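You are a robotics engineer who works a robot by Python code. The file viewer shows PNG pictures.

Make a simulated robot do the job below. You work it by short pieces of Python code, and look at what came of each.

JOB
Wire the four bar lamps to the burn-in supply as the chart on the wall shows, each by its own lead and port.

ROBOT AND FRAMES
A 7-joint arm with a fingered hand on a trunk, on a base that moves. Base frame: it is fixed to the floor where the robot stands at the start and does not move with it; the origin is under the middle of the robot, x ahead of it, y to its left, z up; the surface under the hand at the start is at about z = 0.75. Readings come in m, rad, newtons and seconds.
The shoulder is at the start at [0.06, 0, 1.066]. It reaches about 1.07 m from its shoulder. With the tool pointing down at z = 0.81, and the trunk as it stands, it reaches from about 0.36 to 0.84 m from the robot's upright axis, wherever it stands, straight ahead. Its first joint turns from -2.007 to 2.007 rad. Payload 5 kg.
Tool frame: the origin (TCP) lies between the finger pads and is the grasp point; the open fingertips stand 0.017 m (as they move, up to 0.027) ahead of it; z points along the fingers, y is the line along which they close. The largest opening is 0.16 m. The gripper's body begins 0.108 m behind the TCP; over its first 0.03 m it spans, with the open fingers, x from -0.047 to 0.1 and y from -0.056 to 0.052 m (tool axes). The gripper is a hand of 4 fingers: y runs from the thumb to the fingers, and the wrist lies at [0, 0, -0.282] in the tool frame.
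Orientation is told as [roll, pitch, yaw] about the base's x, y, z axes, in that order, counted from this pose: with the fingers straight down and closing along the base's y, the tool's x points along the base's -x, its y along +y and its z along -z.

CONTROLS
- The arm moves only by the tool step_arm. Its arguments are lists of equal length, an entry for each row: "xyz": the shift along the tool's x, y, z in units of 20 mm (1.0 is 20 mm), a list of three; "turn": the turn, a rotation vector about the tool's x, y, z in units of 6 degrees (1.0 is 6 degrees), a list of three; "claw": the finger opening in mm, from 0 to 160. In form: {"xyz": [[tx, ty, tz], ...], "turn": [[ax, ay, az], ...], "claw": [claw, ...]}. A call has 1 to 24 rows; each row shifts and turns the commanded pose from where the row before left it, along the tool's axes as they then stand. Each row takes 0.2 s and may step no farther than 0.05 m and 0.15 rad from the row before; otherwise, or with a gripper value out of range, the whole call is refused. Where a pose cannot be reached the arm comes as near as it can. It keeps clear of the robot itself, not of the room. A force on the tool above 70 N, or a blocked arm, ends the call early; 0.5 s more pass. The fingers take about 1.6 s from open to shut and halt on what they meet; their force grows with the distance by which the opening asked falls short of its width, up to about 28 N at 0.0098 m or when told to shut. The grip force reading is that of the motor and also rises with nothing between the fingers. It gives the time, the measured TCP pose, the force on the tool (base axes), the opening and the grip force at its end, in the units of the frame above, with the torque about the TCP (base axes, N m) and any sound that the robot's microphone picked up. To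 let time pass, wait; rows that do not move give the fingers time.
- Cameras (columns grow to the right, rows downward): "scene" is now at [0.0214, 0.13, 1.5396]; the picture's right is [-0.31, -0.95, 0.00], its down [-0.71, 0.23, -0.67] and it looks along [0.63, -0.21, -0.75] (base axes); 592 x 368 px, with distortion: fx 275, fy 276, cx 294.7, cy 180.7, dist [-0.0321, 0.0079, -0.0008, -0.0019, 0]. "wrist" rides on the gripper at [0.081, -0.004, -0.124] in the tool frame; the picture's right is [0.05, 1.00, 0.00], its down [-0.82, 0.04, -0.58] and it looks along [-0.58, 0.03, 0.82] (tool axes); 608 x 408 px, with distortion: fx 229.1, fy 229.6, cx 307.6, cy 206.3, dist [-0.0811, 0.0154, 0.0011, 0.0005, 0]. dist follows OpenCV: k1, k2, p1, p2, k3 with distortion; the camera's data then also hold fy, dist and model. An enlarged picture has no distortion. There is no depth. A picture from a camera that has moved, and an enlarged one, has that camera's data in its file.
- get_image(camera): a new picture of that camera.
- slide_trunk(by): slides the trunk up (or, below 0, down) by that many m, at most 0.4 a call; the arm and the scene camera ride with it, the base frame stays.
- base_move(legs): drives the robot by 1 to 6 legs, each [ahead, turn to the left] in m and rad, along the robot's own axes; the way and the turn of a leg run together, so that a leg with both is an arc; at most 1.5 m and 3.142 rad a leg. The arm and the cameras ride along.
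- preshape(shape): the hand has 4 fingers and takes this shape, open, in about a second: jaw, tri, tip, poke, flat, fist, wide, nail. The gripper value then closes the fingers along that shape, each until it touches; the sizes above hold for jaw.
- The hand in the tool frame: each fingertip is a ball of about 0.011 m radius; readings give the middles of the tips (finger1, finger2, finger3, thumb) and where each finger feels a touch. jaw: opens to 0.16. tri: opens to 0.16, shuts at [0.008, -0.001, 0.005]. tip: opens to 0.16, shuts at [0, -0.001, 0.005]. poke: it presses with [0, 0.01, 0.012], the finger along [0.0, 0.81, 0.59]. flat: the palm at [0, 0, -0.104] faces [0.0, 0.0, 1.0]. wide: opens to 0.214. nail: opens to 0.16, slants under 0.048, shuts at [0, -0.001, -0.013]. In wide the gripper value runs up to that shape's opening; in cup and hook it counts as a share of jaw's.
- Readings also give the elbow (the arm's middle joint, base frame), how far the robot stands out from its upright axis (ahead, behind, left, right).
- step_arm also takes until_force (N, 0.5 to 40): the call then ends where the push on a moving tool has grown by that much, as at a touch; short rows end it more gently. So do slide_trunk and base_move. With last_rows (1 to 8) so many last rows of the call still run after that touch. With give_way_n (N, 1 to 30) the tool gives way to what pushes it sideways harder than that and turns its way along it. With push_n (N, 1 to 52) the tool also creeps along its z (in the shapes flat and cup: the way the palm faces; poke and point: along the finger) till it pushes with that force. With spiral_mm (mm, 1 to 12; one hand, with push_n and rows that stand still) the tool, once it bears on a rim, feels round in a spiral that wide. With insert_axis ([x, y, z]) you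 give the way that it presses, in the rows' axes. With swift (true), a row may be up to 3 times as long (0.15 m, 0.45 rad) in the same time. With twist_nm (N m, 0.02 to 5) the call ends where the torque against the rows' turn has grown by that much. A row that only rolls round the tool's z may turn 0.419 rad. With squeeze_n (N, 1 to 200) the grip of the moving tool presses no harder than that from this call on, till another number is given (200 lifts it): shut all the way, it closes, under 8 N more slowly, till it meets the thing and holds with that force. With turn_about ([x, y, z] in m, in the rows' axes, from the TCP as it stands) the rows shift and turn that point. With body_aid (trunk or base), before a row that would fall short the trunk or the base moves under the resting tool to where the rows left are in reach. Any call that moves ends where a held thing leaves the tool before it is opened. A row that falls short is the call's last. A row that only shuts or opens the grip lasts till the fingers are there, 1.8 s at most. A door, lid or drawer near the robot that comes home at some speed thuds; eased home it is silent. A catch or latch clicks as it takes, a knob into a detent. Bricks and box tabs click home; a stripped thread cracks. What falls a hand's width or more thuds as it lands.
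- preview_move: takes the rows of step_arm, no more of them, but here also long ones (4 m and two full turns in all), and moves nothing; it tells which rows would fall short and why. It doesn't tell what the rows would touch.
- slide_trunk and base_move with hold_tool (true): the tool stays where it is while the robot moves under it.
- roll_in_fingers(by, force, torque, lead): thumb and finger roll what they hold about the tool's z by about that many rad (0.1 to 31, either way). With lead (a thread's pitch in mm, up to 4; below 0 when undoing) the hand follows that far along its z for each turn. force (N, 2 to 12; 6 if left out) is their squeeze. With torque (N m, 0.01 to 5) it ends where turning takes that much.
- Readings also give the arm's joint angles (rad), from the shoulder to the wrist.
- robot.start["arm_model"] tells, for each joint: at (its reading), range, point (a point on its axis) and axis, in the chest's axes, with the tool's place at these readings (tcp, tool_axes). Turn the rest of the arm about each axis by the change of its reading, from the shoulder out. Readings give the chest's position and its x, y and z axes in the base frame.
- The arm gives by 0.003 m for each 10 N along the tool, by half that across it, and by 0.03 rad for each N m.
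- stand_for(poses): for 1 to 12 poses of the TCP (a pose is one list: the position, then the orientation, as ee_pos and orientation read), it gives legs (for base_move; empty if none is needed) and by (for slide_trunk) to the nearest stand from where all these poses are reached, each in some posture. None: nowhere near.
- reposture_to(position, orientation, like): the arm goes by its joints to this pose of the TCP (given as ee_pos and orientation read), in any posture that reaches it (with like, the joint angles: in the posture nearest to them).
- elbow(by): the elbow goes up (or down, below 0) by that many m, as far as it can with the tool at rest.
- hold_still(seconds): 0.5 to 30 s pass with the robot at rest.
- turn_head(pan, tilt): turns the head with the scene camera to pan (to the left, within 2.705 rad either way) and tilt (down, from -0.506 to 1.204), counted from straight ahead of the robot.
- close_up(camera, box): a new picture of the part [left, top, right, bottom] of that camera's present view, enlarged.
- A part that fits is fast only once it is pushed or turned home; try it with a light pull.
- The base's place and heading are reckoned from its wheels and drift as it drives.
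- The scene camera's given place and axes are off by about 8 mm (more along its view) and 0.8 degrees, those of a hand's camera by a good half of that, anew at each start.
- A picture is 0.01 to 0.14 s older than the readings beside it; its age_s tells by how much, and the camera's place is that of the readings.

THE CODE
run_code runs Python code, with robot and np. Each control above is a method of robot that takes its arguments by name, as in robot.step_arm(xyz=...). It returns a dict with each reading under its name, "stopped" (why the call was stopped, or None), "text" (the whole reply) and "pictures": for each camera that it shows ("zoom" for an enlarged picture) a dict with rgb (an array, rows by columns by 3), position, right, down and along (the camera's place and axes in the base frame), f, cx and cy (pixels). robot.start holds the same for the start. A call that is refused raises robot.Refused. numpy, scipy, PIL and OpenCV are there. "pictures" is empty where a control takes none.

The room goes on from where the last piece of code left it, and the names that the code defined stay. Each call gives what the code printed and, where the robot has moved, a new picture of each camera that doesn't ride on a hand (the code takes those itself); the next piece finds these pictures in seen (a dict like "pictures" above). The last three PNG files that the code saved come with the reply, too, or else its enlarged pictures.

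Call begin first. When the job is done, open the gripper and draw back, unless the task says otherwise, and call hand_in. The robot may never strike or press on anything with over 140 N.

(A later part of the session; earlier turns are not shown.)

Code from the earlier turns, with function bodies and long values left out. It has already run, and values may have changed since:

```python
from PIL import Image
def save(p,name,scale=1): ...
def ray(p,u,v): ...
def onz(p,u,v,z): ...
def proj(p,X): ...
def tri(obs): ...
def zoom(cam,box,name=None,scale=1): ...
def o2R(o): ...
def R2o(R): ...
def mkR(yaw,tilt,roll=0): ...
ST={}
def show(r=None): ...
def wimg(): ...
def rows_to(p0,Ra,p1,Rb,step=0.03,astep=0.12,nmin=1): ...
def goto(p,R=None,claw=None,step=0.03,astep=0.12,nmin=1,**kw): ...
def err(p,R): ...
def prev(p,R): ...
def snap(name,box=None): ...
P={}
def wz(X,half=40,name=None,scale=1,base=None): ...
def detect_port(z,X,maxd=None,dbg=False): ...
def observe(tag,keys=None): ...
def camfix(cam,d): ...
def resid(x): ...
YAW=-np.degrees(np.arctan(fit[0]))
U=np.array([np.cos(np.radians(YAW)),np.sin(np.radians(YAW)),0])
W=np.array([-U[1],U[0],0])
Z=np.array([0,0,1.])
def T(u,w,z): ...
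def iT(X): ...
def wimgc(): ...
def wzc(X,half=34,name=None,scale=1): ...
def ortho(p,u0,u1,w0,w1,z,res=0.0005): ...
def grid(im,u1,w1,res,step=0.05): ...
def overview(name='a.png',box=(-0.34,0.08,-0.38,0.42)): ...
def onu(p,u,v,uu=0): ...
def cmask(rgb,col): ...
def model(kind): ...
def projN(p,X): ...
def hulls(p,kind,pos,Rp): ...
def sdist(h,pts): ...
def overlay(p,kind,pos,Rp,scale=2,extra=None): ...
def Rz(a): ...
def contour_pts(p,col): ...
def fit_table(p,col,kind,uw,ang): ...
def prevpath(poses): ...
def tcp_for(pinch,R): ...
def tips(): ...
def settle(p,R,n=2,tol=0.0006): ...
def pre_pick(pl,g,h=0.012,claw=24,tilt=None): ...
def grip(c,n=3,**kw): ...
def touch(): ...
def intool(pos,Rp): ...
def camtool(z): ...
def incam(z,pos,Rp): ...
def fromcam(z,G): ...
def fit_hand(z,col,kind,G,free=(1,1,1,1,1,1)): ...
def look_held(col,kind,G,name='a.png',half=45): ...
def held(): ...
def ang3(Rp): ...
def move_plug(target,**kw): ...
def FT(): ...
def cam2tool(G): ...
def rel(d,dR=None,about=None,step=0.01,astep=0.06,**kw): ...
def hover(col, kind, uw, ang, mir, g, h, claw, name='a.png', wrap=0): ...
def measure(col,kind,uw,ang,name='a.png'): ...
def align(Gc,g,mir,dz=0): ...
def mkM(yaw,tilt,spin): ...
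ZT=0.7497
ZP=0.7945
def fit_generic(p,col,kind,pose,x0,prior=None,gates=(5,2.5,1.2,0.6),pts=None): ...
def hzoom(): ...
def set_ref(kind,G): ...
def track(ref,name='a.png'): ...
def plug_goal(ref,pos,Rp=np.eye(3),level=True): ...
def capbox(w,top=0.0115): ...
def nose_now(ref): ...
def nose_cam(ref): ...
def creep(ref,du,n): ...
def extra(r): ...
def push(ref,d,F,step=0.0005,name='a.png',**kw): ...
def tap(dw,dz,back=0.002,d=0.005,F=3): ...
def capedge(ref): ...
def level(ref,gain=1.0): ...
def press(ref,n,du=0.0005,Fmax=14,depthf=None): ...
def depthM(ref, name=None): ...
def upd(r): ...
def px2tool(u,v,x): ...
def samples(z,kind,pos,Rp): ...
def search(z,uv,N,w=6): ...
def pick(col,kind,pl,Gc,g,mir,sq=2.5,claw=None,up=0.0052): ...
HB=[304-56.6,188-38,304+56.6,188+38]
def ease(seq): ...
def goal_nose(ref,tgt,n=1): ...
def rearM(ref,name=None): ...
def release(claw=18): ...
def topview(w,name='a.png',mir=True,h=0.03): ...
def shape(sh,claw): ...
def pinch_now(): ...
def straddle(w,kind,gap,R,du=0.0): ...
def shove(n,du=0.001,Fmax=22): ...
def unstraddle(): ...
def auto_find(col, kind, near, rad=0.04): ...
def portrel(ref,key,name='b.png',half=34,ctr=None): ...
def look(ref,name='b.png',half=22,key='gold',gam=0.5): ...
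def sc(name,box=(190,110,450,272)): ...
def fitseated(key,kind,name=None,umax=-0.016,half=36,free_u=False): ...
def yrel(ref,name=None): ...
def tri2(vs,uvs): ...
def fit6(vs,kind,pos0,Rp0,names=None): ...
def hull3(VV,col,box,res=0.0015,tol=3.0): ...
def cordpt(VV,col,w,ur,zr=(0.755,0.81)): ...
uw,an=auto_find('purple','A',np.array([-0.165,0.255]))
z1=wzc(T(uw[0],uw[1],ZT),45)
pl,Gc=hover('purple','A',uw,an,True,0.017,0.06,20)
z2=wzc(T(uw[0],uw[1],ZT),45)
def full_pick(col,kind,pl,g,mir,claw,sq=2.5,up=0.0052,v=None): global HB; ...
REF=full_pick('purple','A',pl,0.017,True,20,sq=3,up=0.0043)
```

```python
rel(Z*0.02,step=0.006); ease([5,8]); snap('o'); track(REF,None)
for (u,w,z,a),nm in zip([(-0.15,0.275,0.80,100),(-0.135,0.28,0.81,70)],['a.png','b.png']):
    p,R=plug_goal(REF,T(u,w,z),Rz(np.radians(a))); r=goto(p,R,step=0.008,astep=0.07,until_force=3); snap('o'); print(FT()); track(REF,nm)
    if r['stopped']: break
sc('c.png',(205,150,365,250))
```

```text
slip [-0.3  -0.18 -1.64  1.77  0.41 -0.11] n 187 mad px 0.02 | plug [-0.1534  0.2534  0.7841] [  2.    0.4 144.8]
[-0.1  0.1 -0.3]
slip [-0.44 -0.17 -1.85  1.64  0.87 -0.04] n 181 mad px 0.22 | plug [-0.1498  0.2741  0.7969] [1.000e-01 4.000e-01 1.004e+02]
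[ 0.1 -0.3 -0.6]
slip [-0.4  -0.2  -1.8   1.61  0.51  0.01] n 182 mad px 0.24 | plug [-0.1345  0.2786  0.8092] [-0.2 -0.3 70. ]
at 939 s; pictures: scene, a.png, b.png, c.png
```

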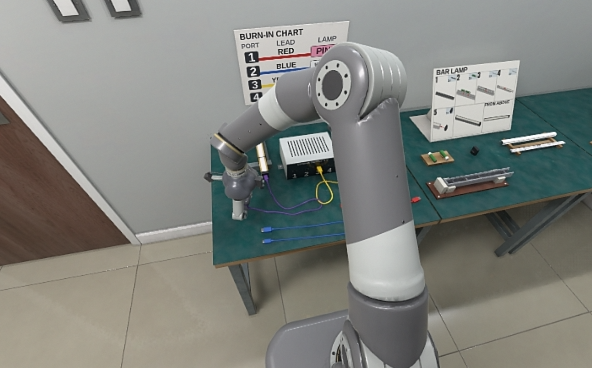

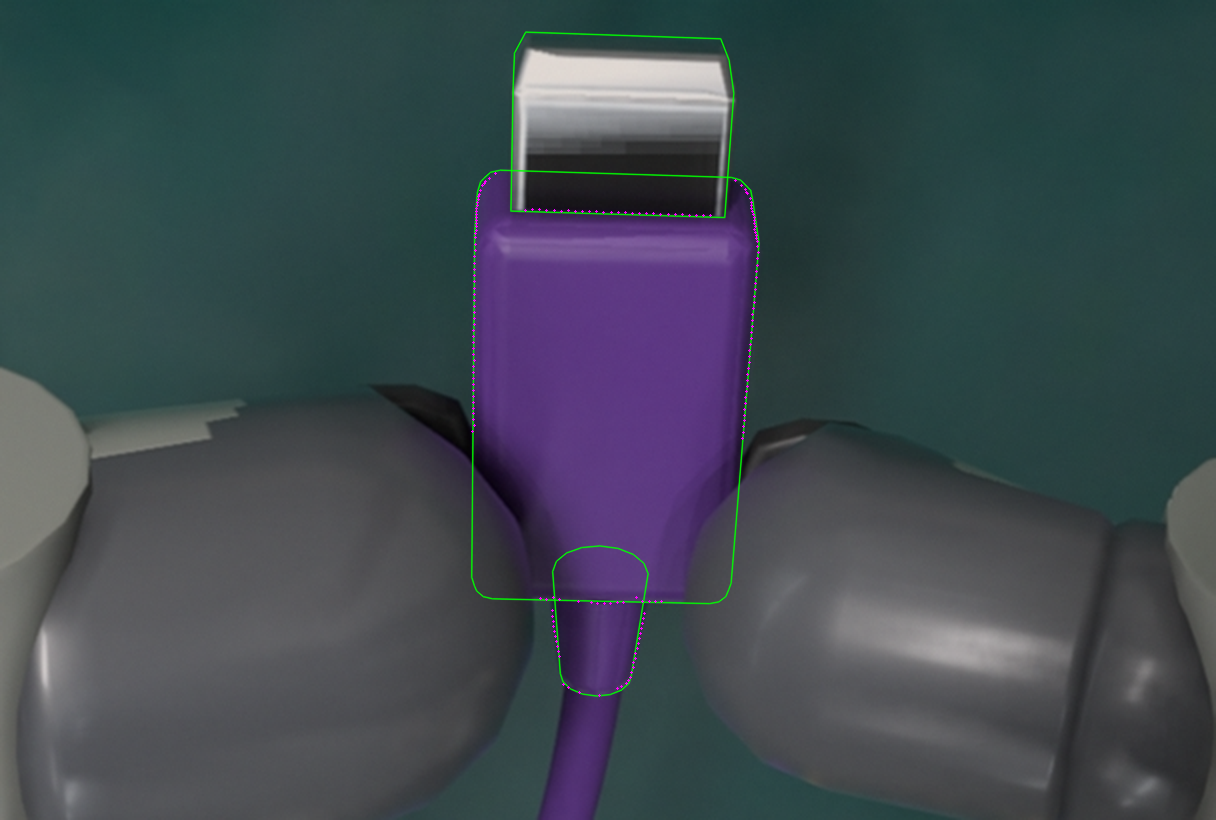

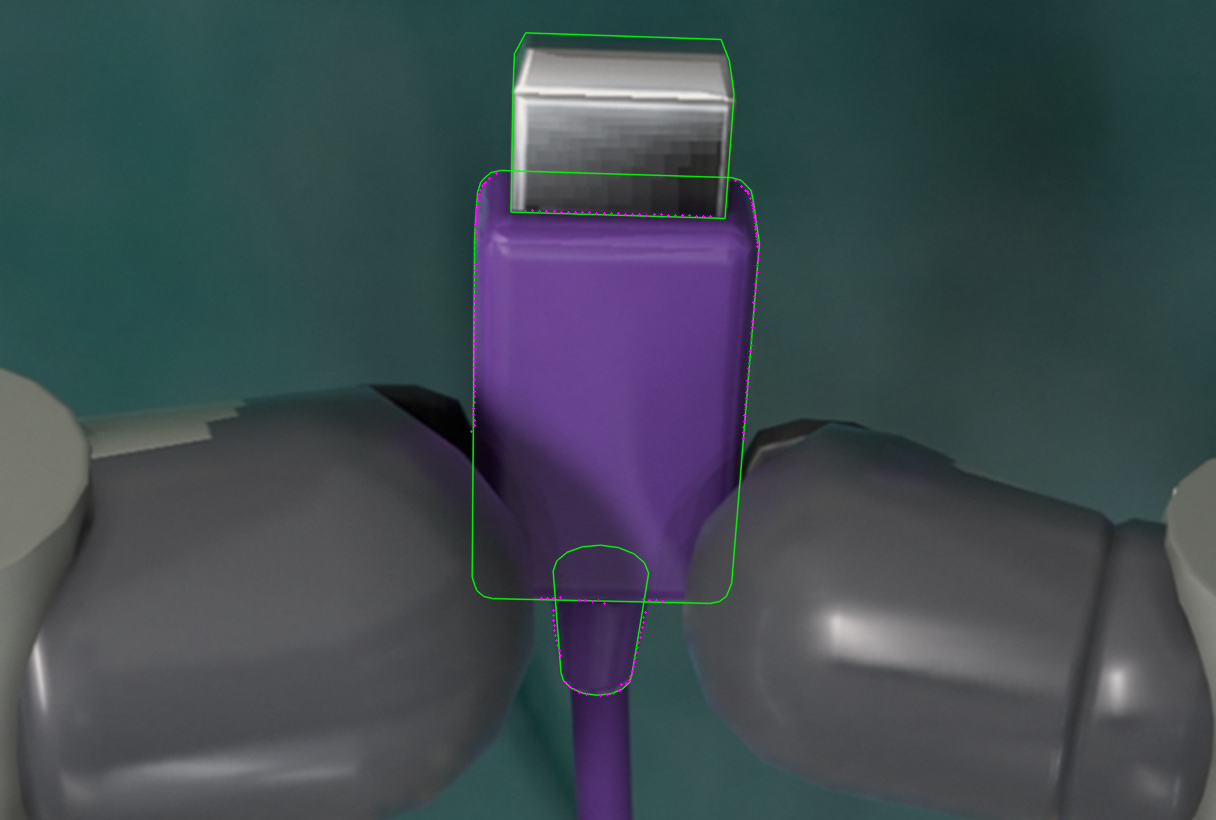

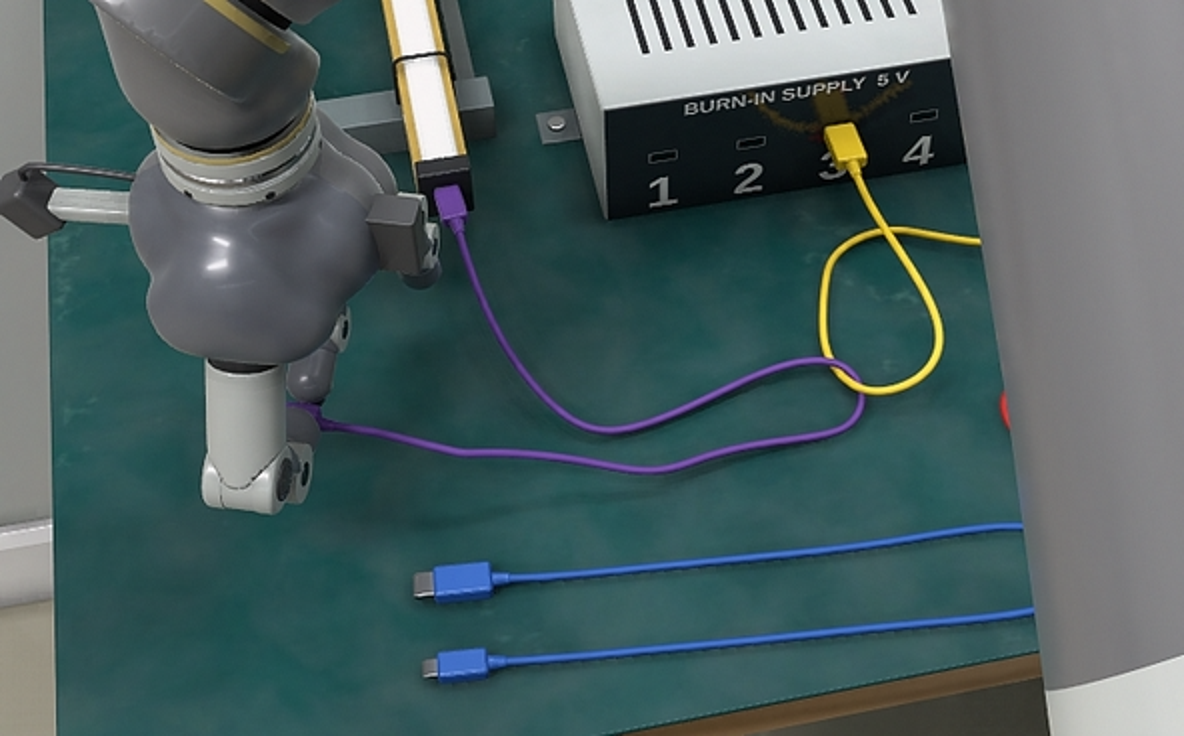

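```python
for (u,w,z,a) in [(-0.14,0.265,0.845,70),(-0.11,0.18,0.848,45),(-0.085,0.10,0.85,10),(-0.06,0.02,0.85,0),(-0.045,-0.056,0.835,0),(-0.036,-0.056,ZP+0.002,0)]:
    p,R=plug_goal(REF,T(u,w,z),Rz(np.radians(a))); r=goto(p,R,step=0.01,astep=0.07,until_force=3); snap('o'); print(FT()); track(REF,'a.png')
    if r['stopped']: break
sc('c.png',(250,140,410,240)); Image.fromarray(wimg()['rgb']).resize((1216,816)).save('d.png'); print(touch(),[iT(t).round(4) for t in tips()])
```

```text
[-0.  -0.2  0.1]
slip [-0.51 -0.15 -1.93  1.38  0.69 -0.06] n 185 mad px 0.23 | plug [-0.1406  0.2654  0.846 ] [-0.3 -0.2 70. ]
[-0.   0.5  0. ]
slip [-0.36 -0.15 -1.77  1.34  0.2  -0.06] n 178 mad px 0.22 | plug [-0.1083  0.1791  0.8485] [-0.1 -0.2 44.9]
[ 0.1  0.1 -0.1]
slip [-0.35 -0.14 -1.76  1.39  0.29 -0.15] n 184 mad px 0.24 | plug [-0.0876  0.1004  0.8493] [ 0.   0.1 10. ]
[-0.1 -0.1  0.2]
slip [-0.49 -0.16 -1.92  1.49  0.62 -0.06] n 181 mad px 0.24 | plug [-0.0593  0.017   0.8508] [-0.1  0.1 -0.1]
[-0.1 -0.3 -0.2]
slip [-0.56 -0.14 -2.08  1.54  0.66 -0.16] n 182 mad px 0.12 | plug [-0.0437 -0.0548  0.8343] [ 0.   0.  -0.2]
[0.  0.1 0. ]
slip [-0.62 -0.13 -2.15  1.62  0.76 -0.16] n 183 mad px 0.22 | plug [-0.037  -0.0581  0.7944] [ 0.2  0.1 -0.3]
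['touch: [-, [0.0016, 0.0063, -0.0026], -, [-0.0005, -0.0101, -0.0019]]'] [array([-0.0268, -0.154 ,  0.7957]), array([-0.0561, -0.0713,  0.8088]), array([-0.0866, -0.1527,  0.7964]), array([-0.0558, -0.0396,  0.8101])]
at 961 s; pictures: scene, a.png, c.png, d.png
```

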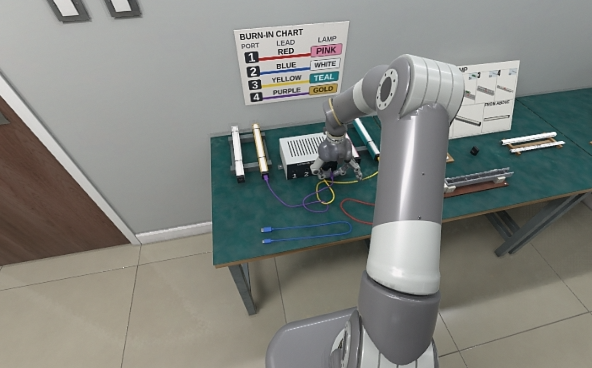

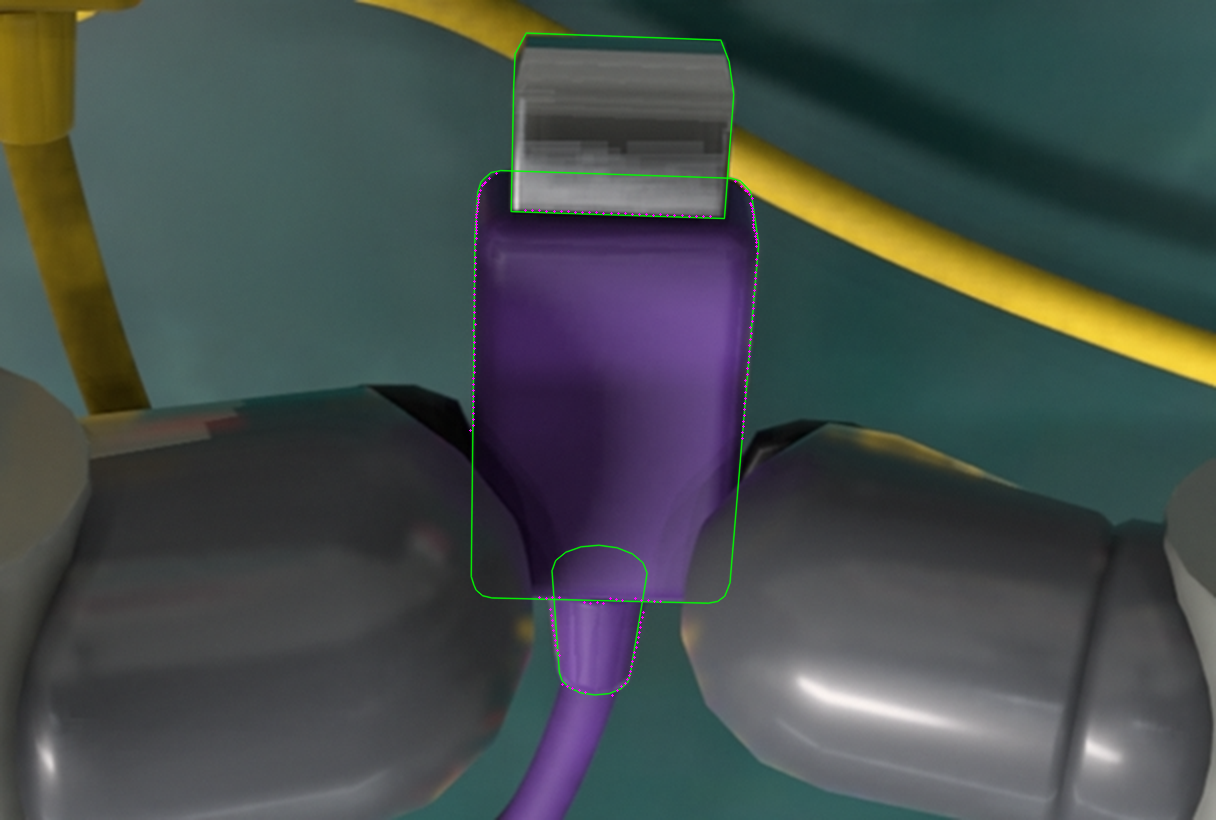

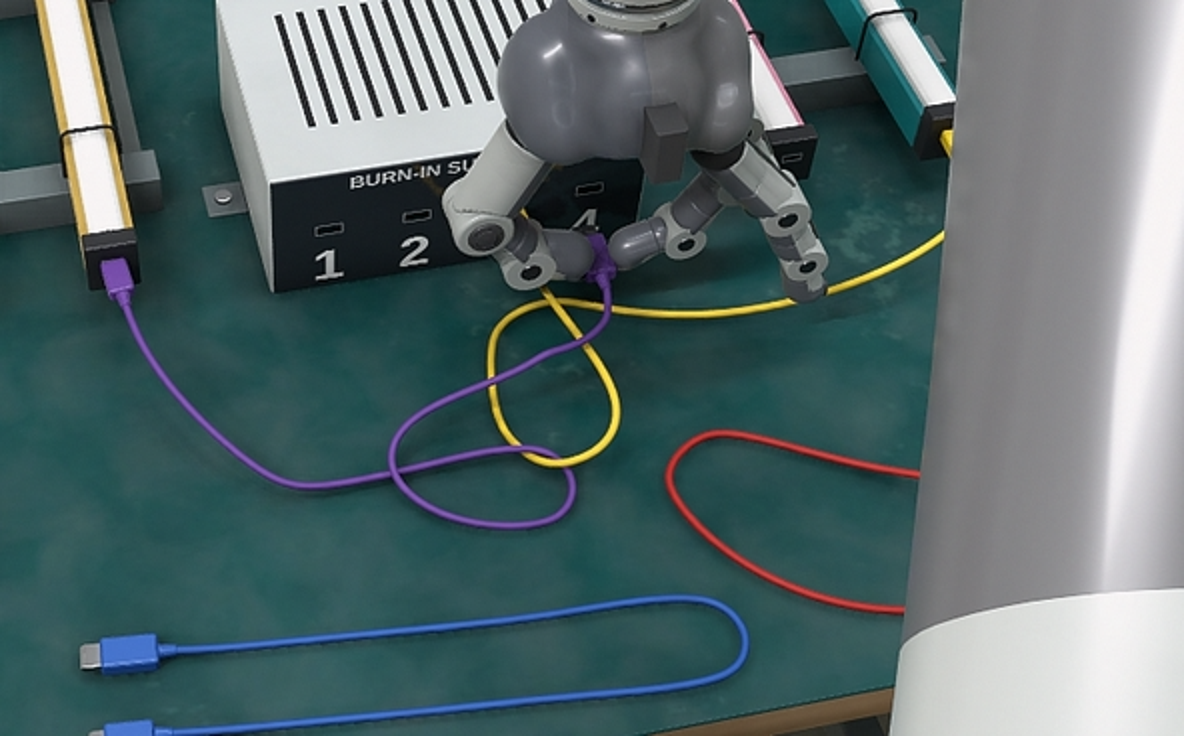

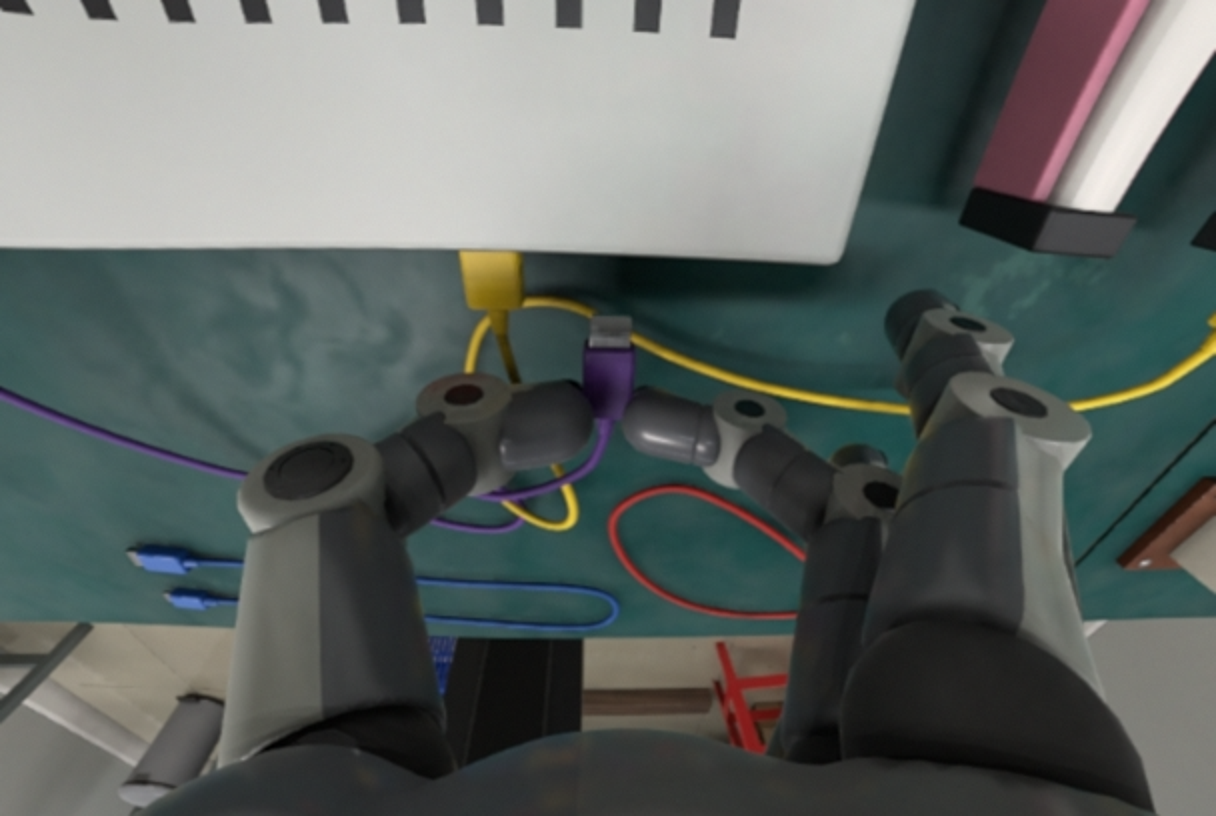

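```python
goal_nose(REF,[-0.022,-0.056,ZP+0.0003]); m=creep(REF,0.003,4); print(m)
d=np.array([-0.0025,-0.056,ZP])-m; r=rel(U*d[0]+W*d[1]+Z*d[2],step=0.003,until_force=3); snap('o'); print(FT(),touch(),nose_now(REF),nose_cam(REF))
def scz(X,name,half=9):
    s=robot.get_image(camera='scene')['pictures']['scene']; u,v=proj(s,X); z=zoom('scene',[u-half*1.61,v-half,u+half*1.61,v+half]); im=(255*(z['rgb']/255.)**0.6).astype(np.uint8); Image.fromarray(im).resize((1184,736),Image.BICUBIC).save(name)
for i in range(4):
    if r['stopped']: break
    r=rel(-W*0.003,step=0.003); snap('o'); print(FT(),touch(),(nose_now(REF)*1000).round(1),(nose_cam(REF)*1000).round(1))
    if np.abs(FT()).max()>8: break
Image.fromarray(wimg()['rgb']).resize((1216,816)).save('d.png'); z=hzoom(); Image.fromarray(overlay(z,'A',*fromcam(z,REF['G']))).save('a.png'); scz(P['p4'],'b.png',16)
```

```text
[[-11.1 -55.7 795.4]
 [-10.  -55.7 793.4]
 [ -9.7 -55.3 795.3]
 [ -9.6 -55.7 794.8]
 [-10.1 -55.4 795.2]
 [-10.1 -55.9 794.8]
 [-10.2 -55.1 797.3]
 [ -8.8 -55.5 797.6]]
[-0.00994239 -0.05553681  0.79548759]
[0.7 0.1 0.1] ['touch: [-, [0.0007, 0.0056, -0.0022], -, [-0.0001, -0.0099, -0.0018]]'] [-0.00233708 -0.05608462  0.79522766] [-0.00157627 -0.05626259  0.79563237]
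[0.1 0.3 0.2] ['touch: [-, [0.0015, 0.0065, -0.0017], -, [0.0002, -0.0111, -0.0011]]'] [ -2.  -60.1 794.8] [ -1.2 -59.5 795.1]
[ 0.2  0.7 -0.3] ['touch: [[0.0302, 0.1033, 0.005], [0.001, 0.006, -0.0023], -, [-0.0002, -0.0103, -0.0012]]'] [ -1.5 -60.8 795.2] [ -1.7 -61.1 795.1]
[0.2 2.7 1. ] ['touch: [[0.0313, 0.1018, 0.0065], [0.0011, 0.0059, -0.0023], -, [0.0004, -0.0096, -0.0007]]'] [ -1.4 -62.7 795.7] [ -2.5 -64.5 795.6]
[-0.3  4.4  1.7] ['touch: [[0.03, 0.0994, 0.0067], [0.001, 0.0067, -0.0013], -, [0.0, -0.0103, -0.001]]'] [ -2.3 -65.3 797.1] [ -1.4 -66.2 796.2]
at 972 s; pictures: scene, d.png, a.png, b.png
```

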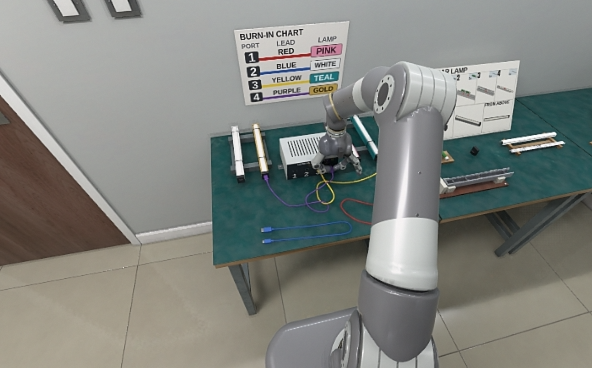

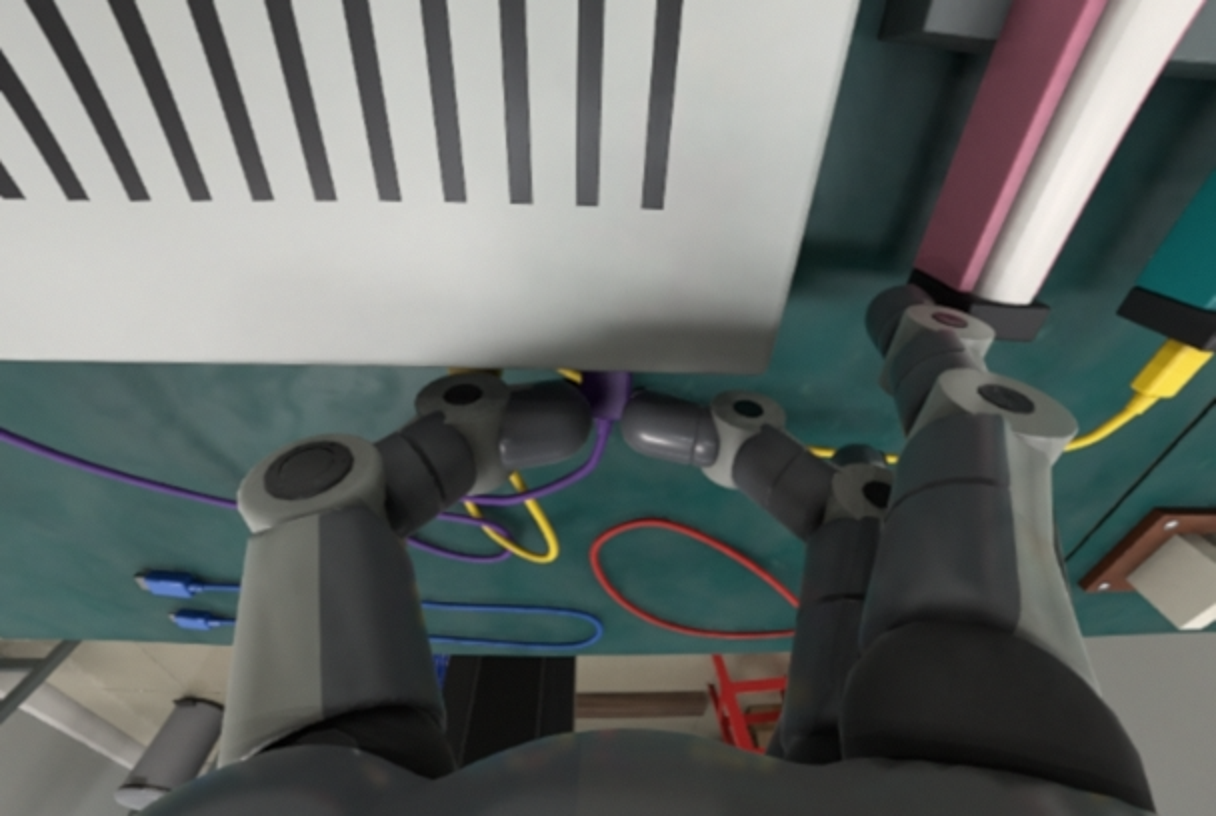

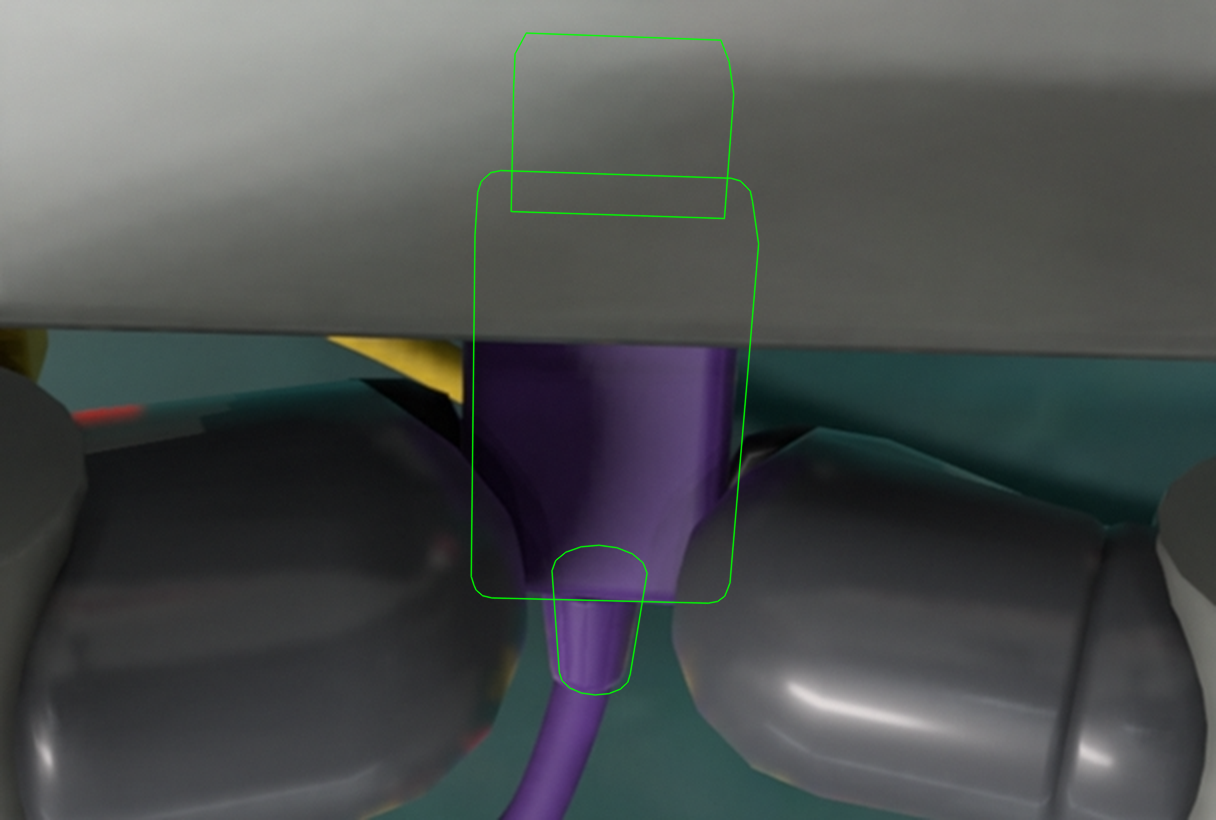

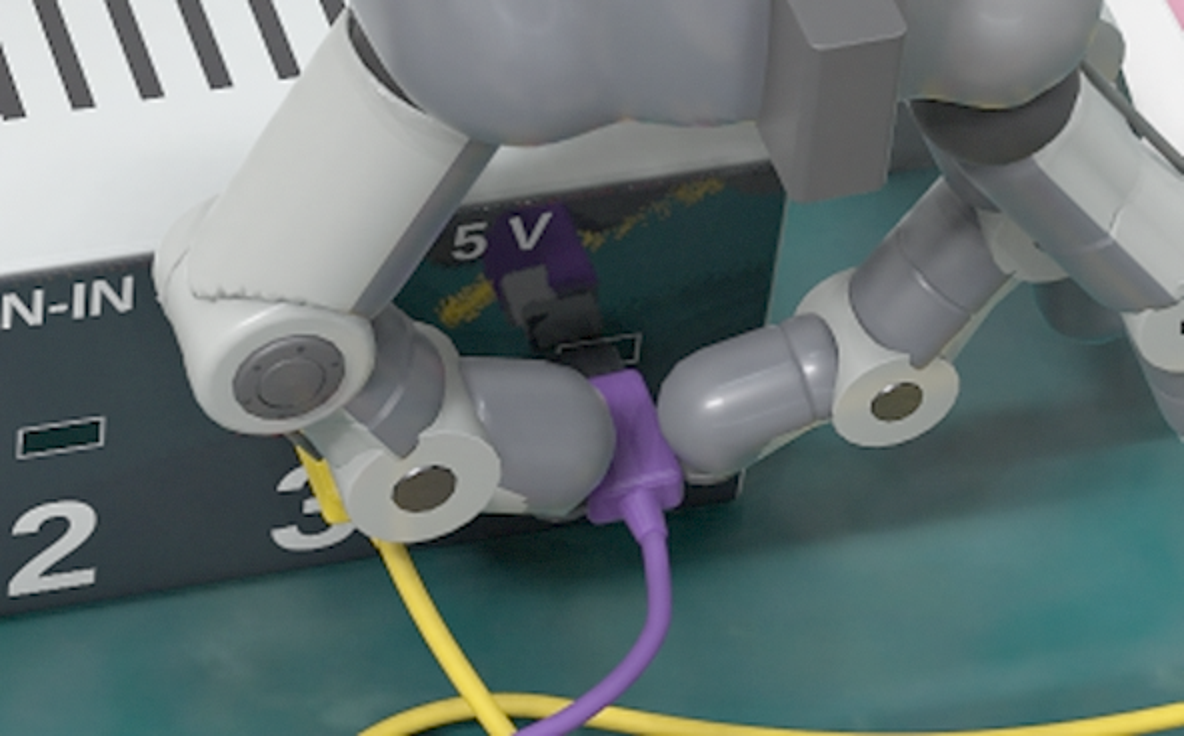

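```python
rel(-W*0.0045-Z*0.0015,step=0.002); snap('o'); print(FT(),touch(),(nose_now(REF)*1000).round(1),(nose_cam(REF)*1000).round(1))
z=hzoom(); Image.fromarray(overlay(z,'A',*fromcam(z,REF['G']))).save('a.png'); scz(P['p4']-U*0.003,'b.png',6)
```

```text
[-0.3  6.7  2. ] ['touch: [[0.0307, 0.0959, 0.0076], [0.0011, 0.0062, -0.0015], -, [-0.0002, -0.0095, -0.002]]'] [ -1.4 -69.2 794. ] [ -2.4 -69.6 794.7]
at 973 s; pictures: scene, a.png, b.png
```

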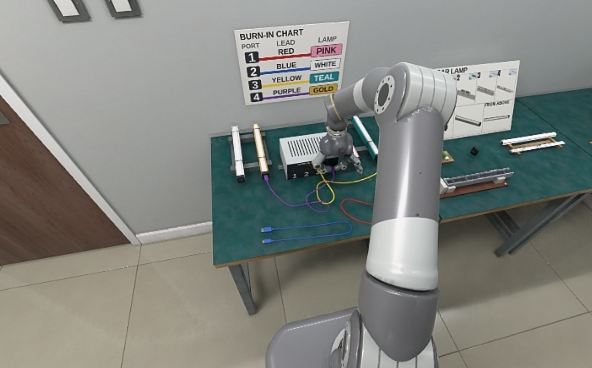

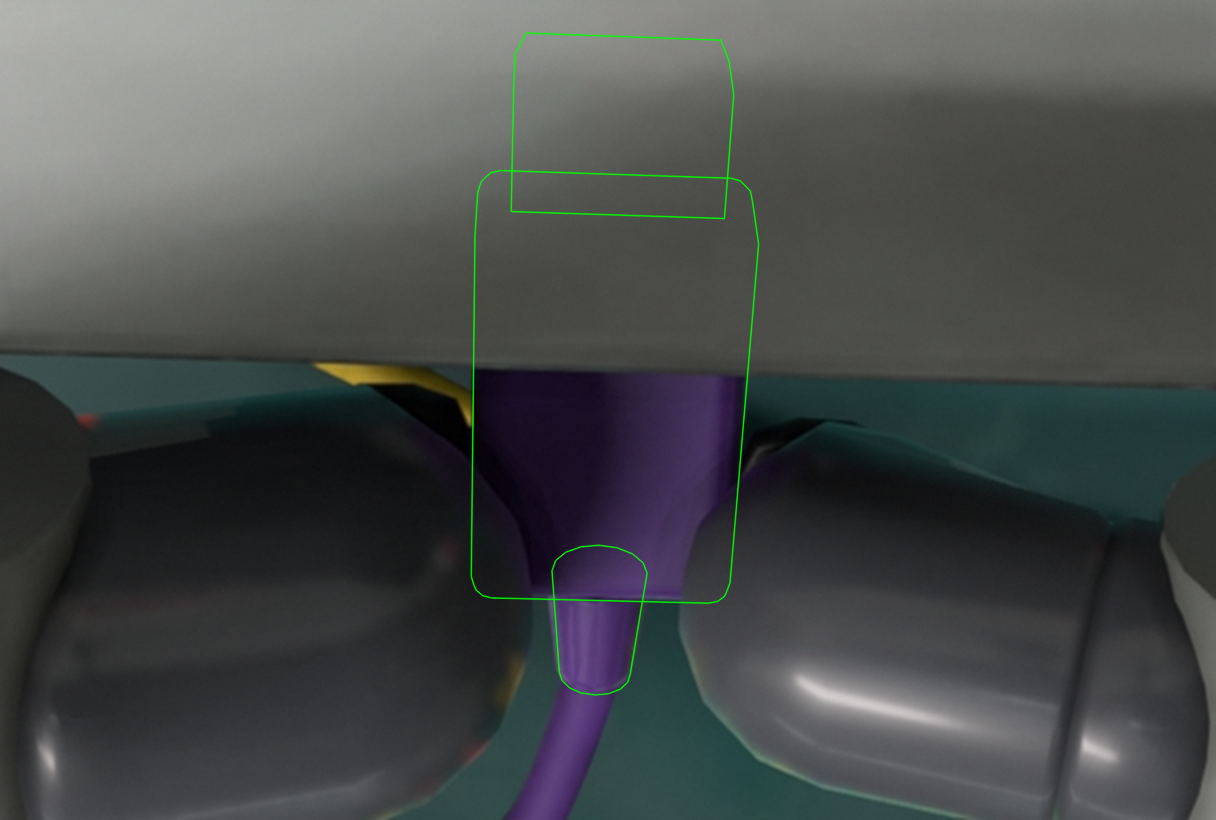

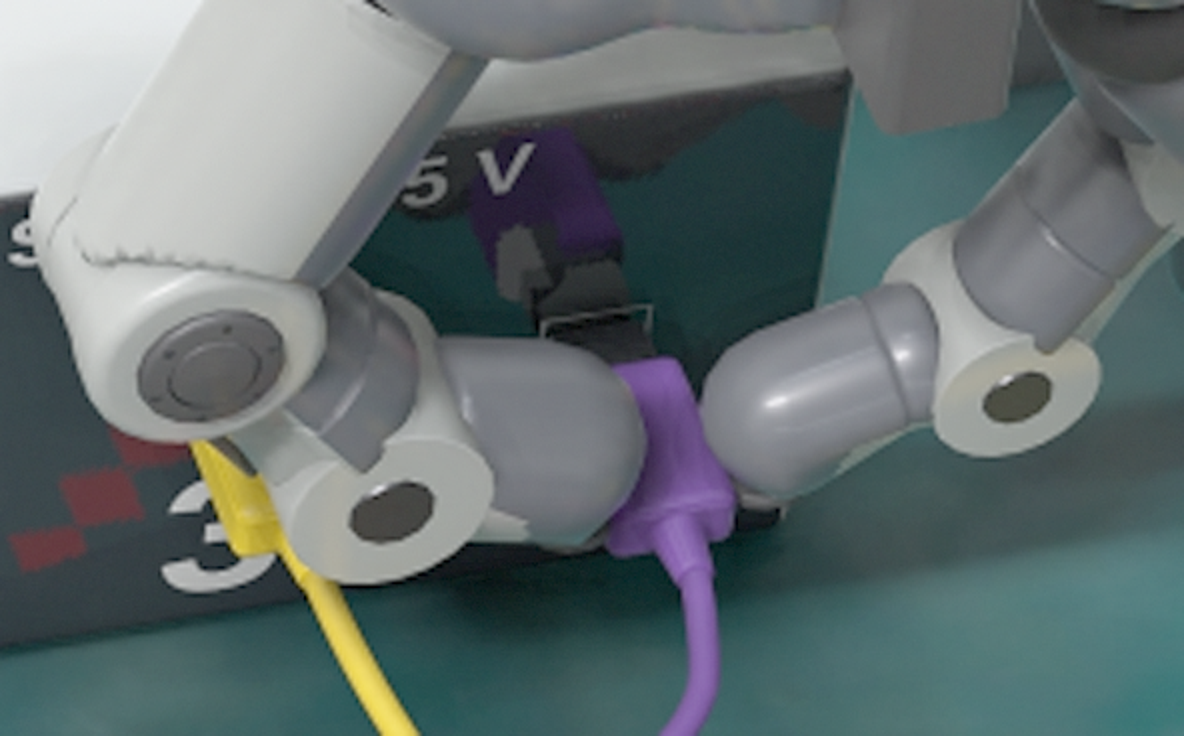

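```python
for i in range(9):
    r=rel(U*0.0007); snap('o'); F=FT(); print(F,(nose_now(REF)*1000).round(1),(nose_cam(REF)*1000).round(1))
    if F[0]<-4.0 or r['stopped']: break
z=hzoom(); Image.fromarray(overlay(z,'A',*fromcam(z,REF['G']))).save('a.png'); scz(P['p4']-U*0.003,'b.png',6)
```

```text
[-0.5  6.7  1.9] [ -1.4 -69.3 794.1] [ -2.4 -69.7 794.7]
[-1.   6.4  1.6] [-5.000e-01 -6.900e+01  7.933e+02] [ -0.9 -69.1 794. ]
[-1.4  6.4  1.6] [-5.000e-01 -6.900e+01  7.933e+02] [ -0.9 -69.1 794. ]
[-1.1  6.2  1.1] [-5.000e-01 -6.900e+01  7.933e+02] [ -0.9 -69.1 794. ]
[-2.2  6.3  1.2] [-1.000e-01 -6.920e+01  7.934e+02] [ 4.000e-01 -7.010e+01  7.947e+02]
[-3.1  5.2  1.2] [ 7.000e-01 -6.940e+01  7.918e+02] [ 4.000e-01 -6.970e+01  7.942e+02]
[-4.4  6.6  1.2] [  1.6 -68.5 794.3] [  1.8 -69.9 793.4]
at 979 s; pictures: scene, a.png, b.png
```

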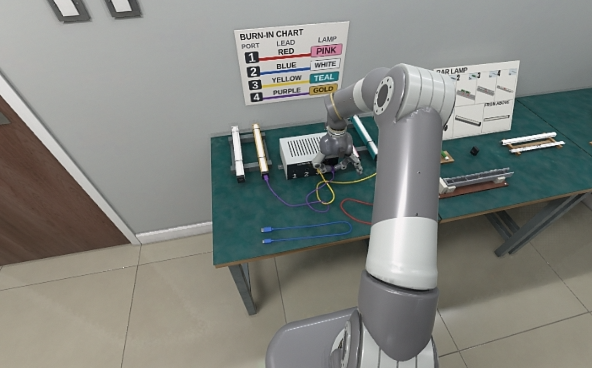

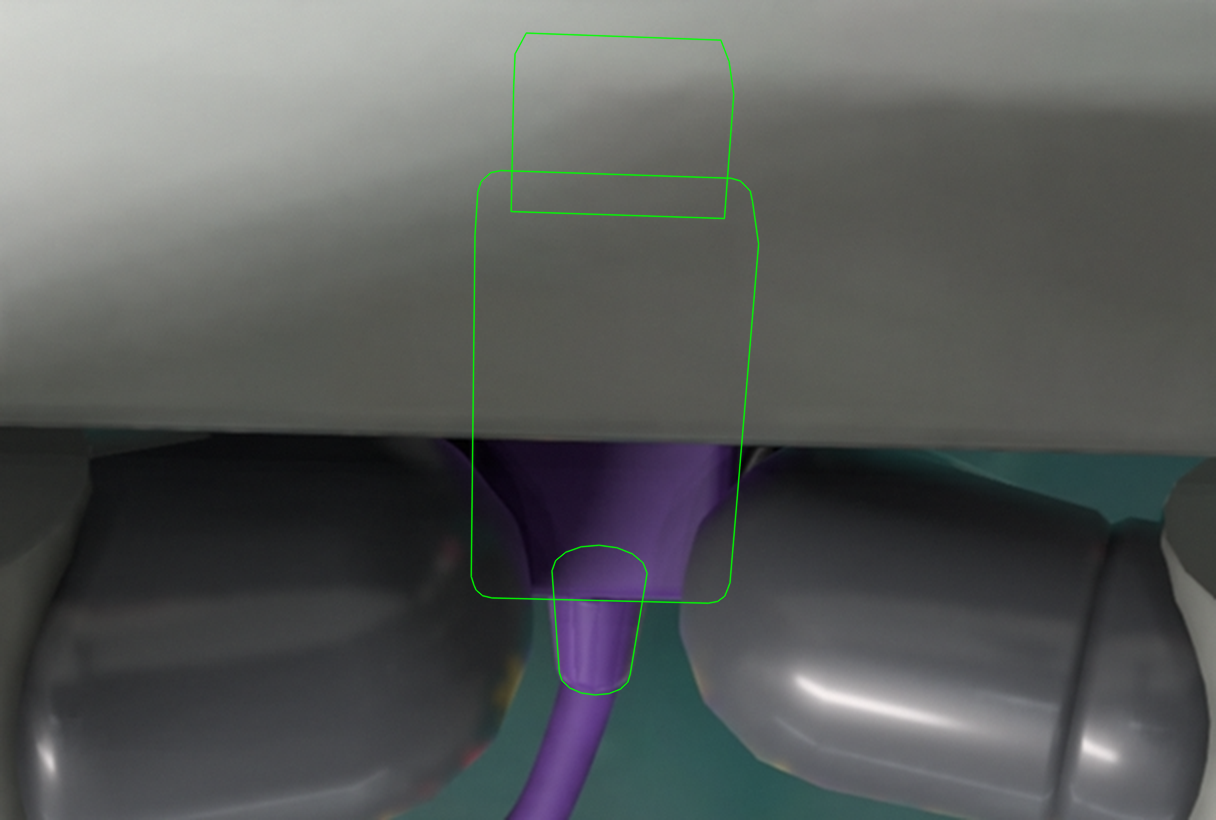

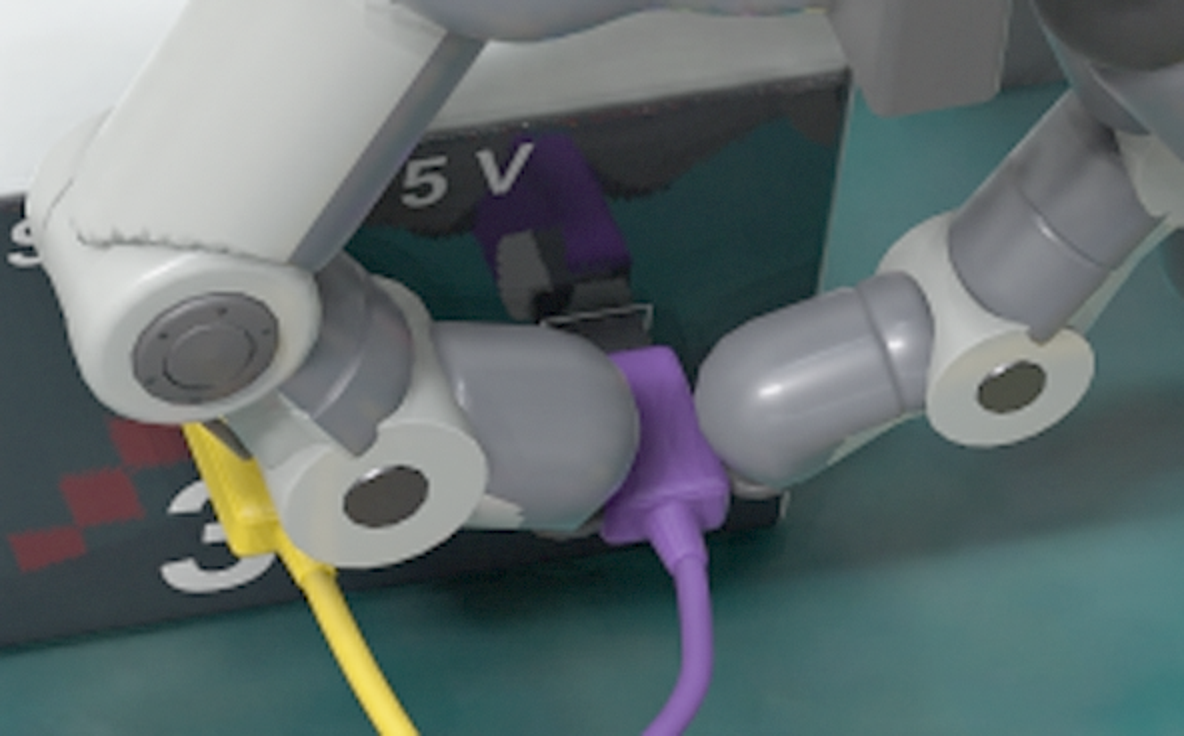

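```python
def pressM(n,Fmax,du=0.0007,smax=1.2):
    for i in range(n):
        r=rel(U*du); snap('o'); F=FT(); s=rearM(REF); print(F,((nose_now(REF)+nose_cam(REF))*500).round(1),'slip',s,ST['r']['grip_width'])
        if F[0]<-Fmax or r['stopped'] or s<-smax: break
print(rearM(REF)); ease([13]); print(rearM(REF)); pressM(5,7.5)
z=hzoom(); Image.fromarray(overlay(z,'A',*fromcam(z,REF['G']))).save('a.png'); scz(P['p4']-U*0.003,'b.png',6)
```

```text
0.1
0.1
[-4.3  5.7  1.7] [  1.8 -69.1 793.8] slip 0.1 0.0059
[-5.2  5.4  1.6] [  1.9 -68.9 794. ] slip 0.1 0.0059
[-5.4  5.2  1.9] [  1.9 -68.9 794. ] slip 0.1 0.0059
[-6.8  5.7  1.7] [  2.3 -69.5 793.3] slip 0.1 0.0059
[-5.6  4.4  1. ] [  3.6 -68.4 793.5] slip -0.25 0.0055
at 985 s; pictures: scene, a.png, b.png
```

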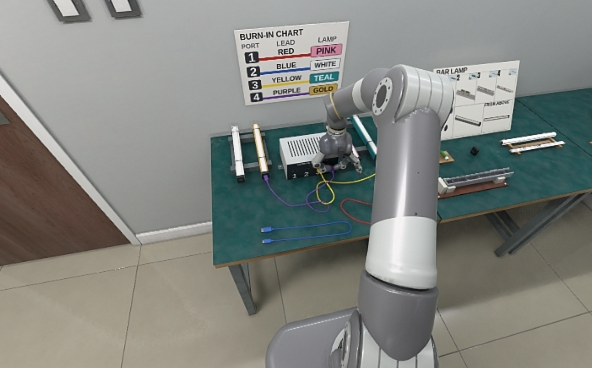

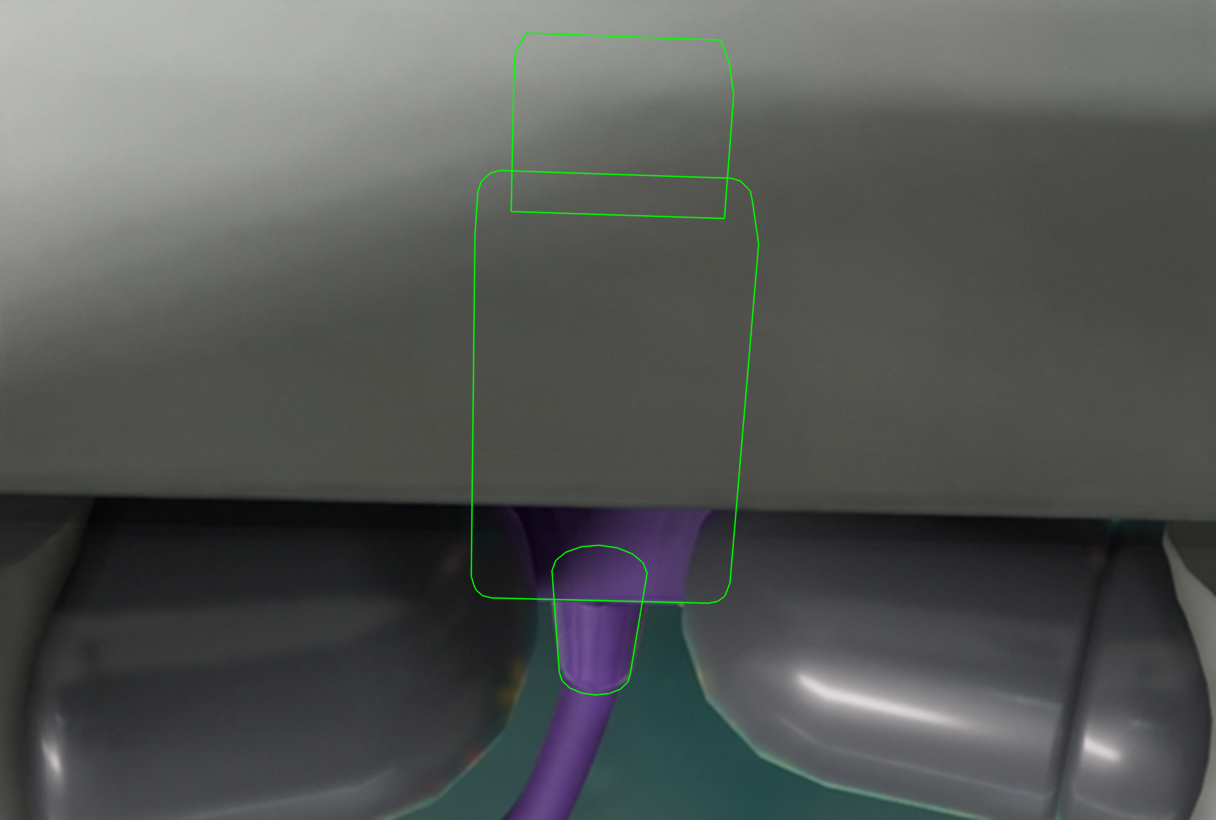

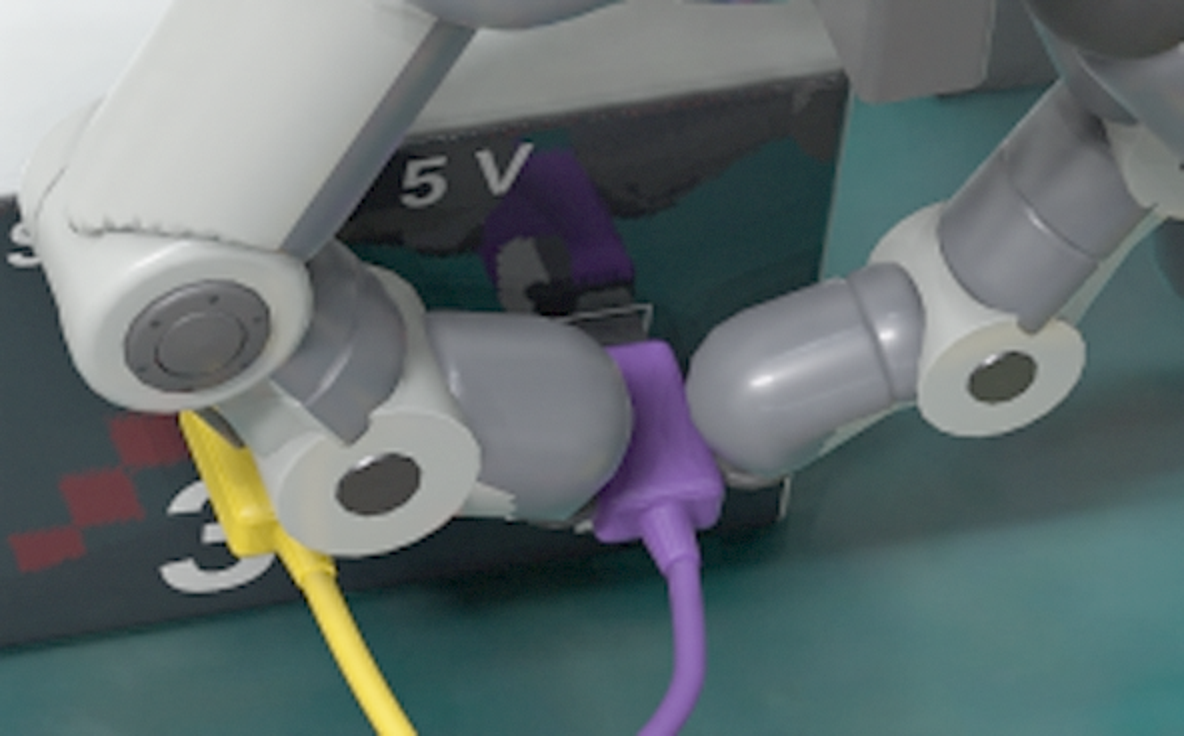

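```python
rel(-W*0.0006); ease([19])
for i in range(8):
    r=rel(U*0.0007); snap('o'); F=FT(); n=((nose_now(REF)+nose_cam(REF))*500).round(1); print(F,n,ST['r']['grip_width'])
    if F[0]<-10.5 or r['stopped'] or n[0]>6.3: break
z=hzoom(); Image.fromarray(overlay(z,'A',*fromcam(z,REF['G']))).save('a.png'); scz(P['p4']-U*0.003,'b.png',6); print(touch())
```

```text
[-7.6  7.1  0.9] [  3.6 -68.8 793.6] 0.0045
[-7.8  5.8  0.1] [  3.8 -68.7 793.6] 0.0045
[-9.5  5.8  0.6] [  4.4 -69.1 793.1] 0.0045
[-11.    6.5   2.4] [  5.  -69.5 792.7] 0.0046
['touch: [[0.0305, 0.0964, 0.0086], [0.0006, 0.0054, -0.0007], -, [-0.0002, -0.0099, -0.001]]']
at 989 s; pictures: scene, a.png, b.png
```

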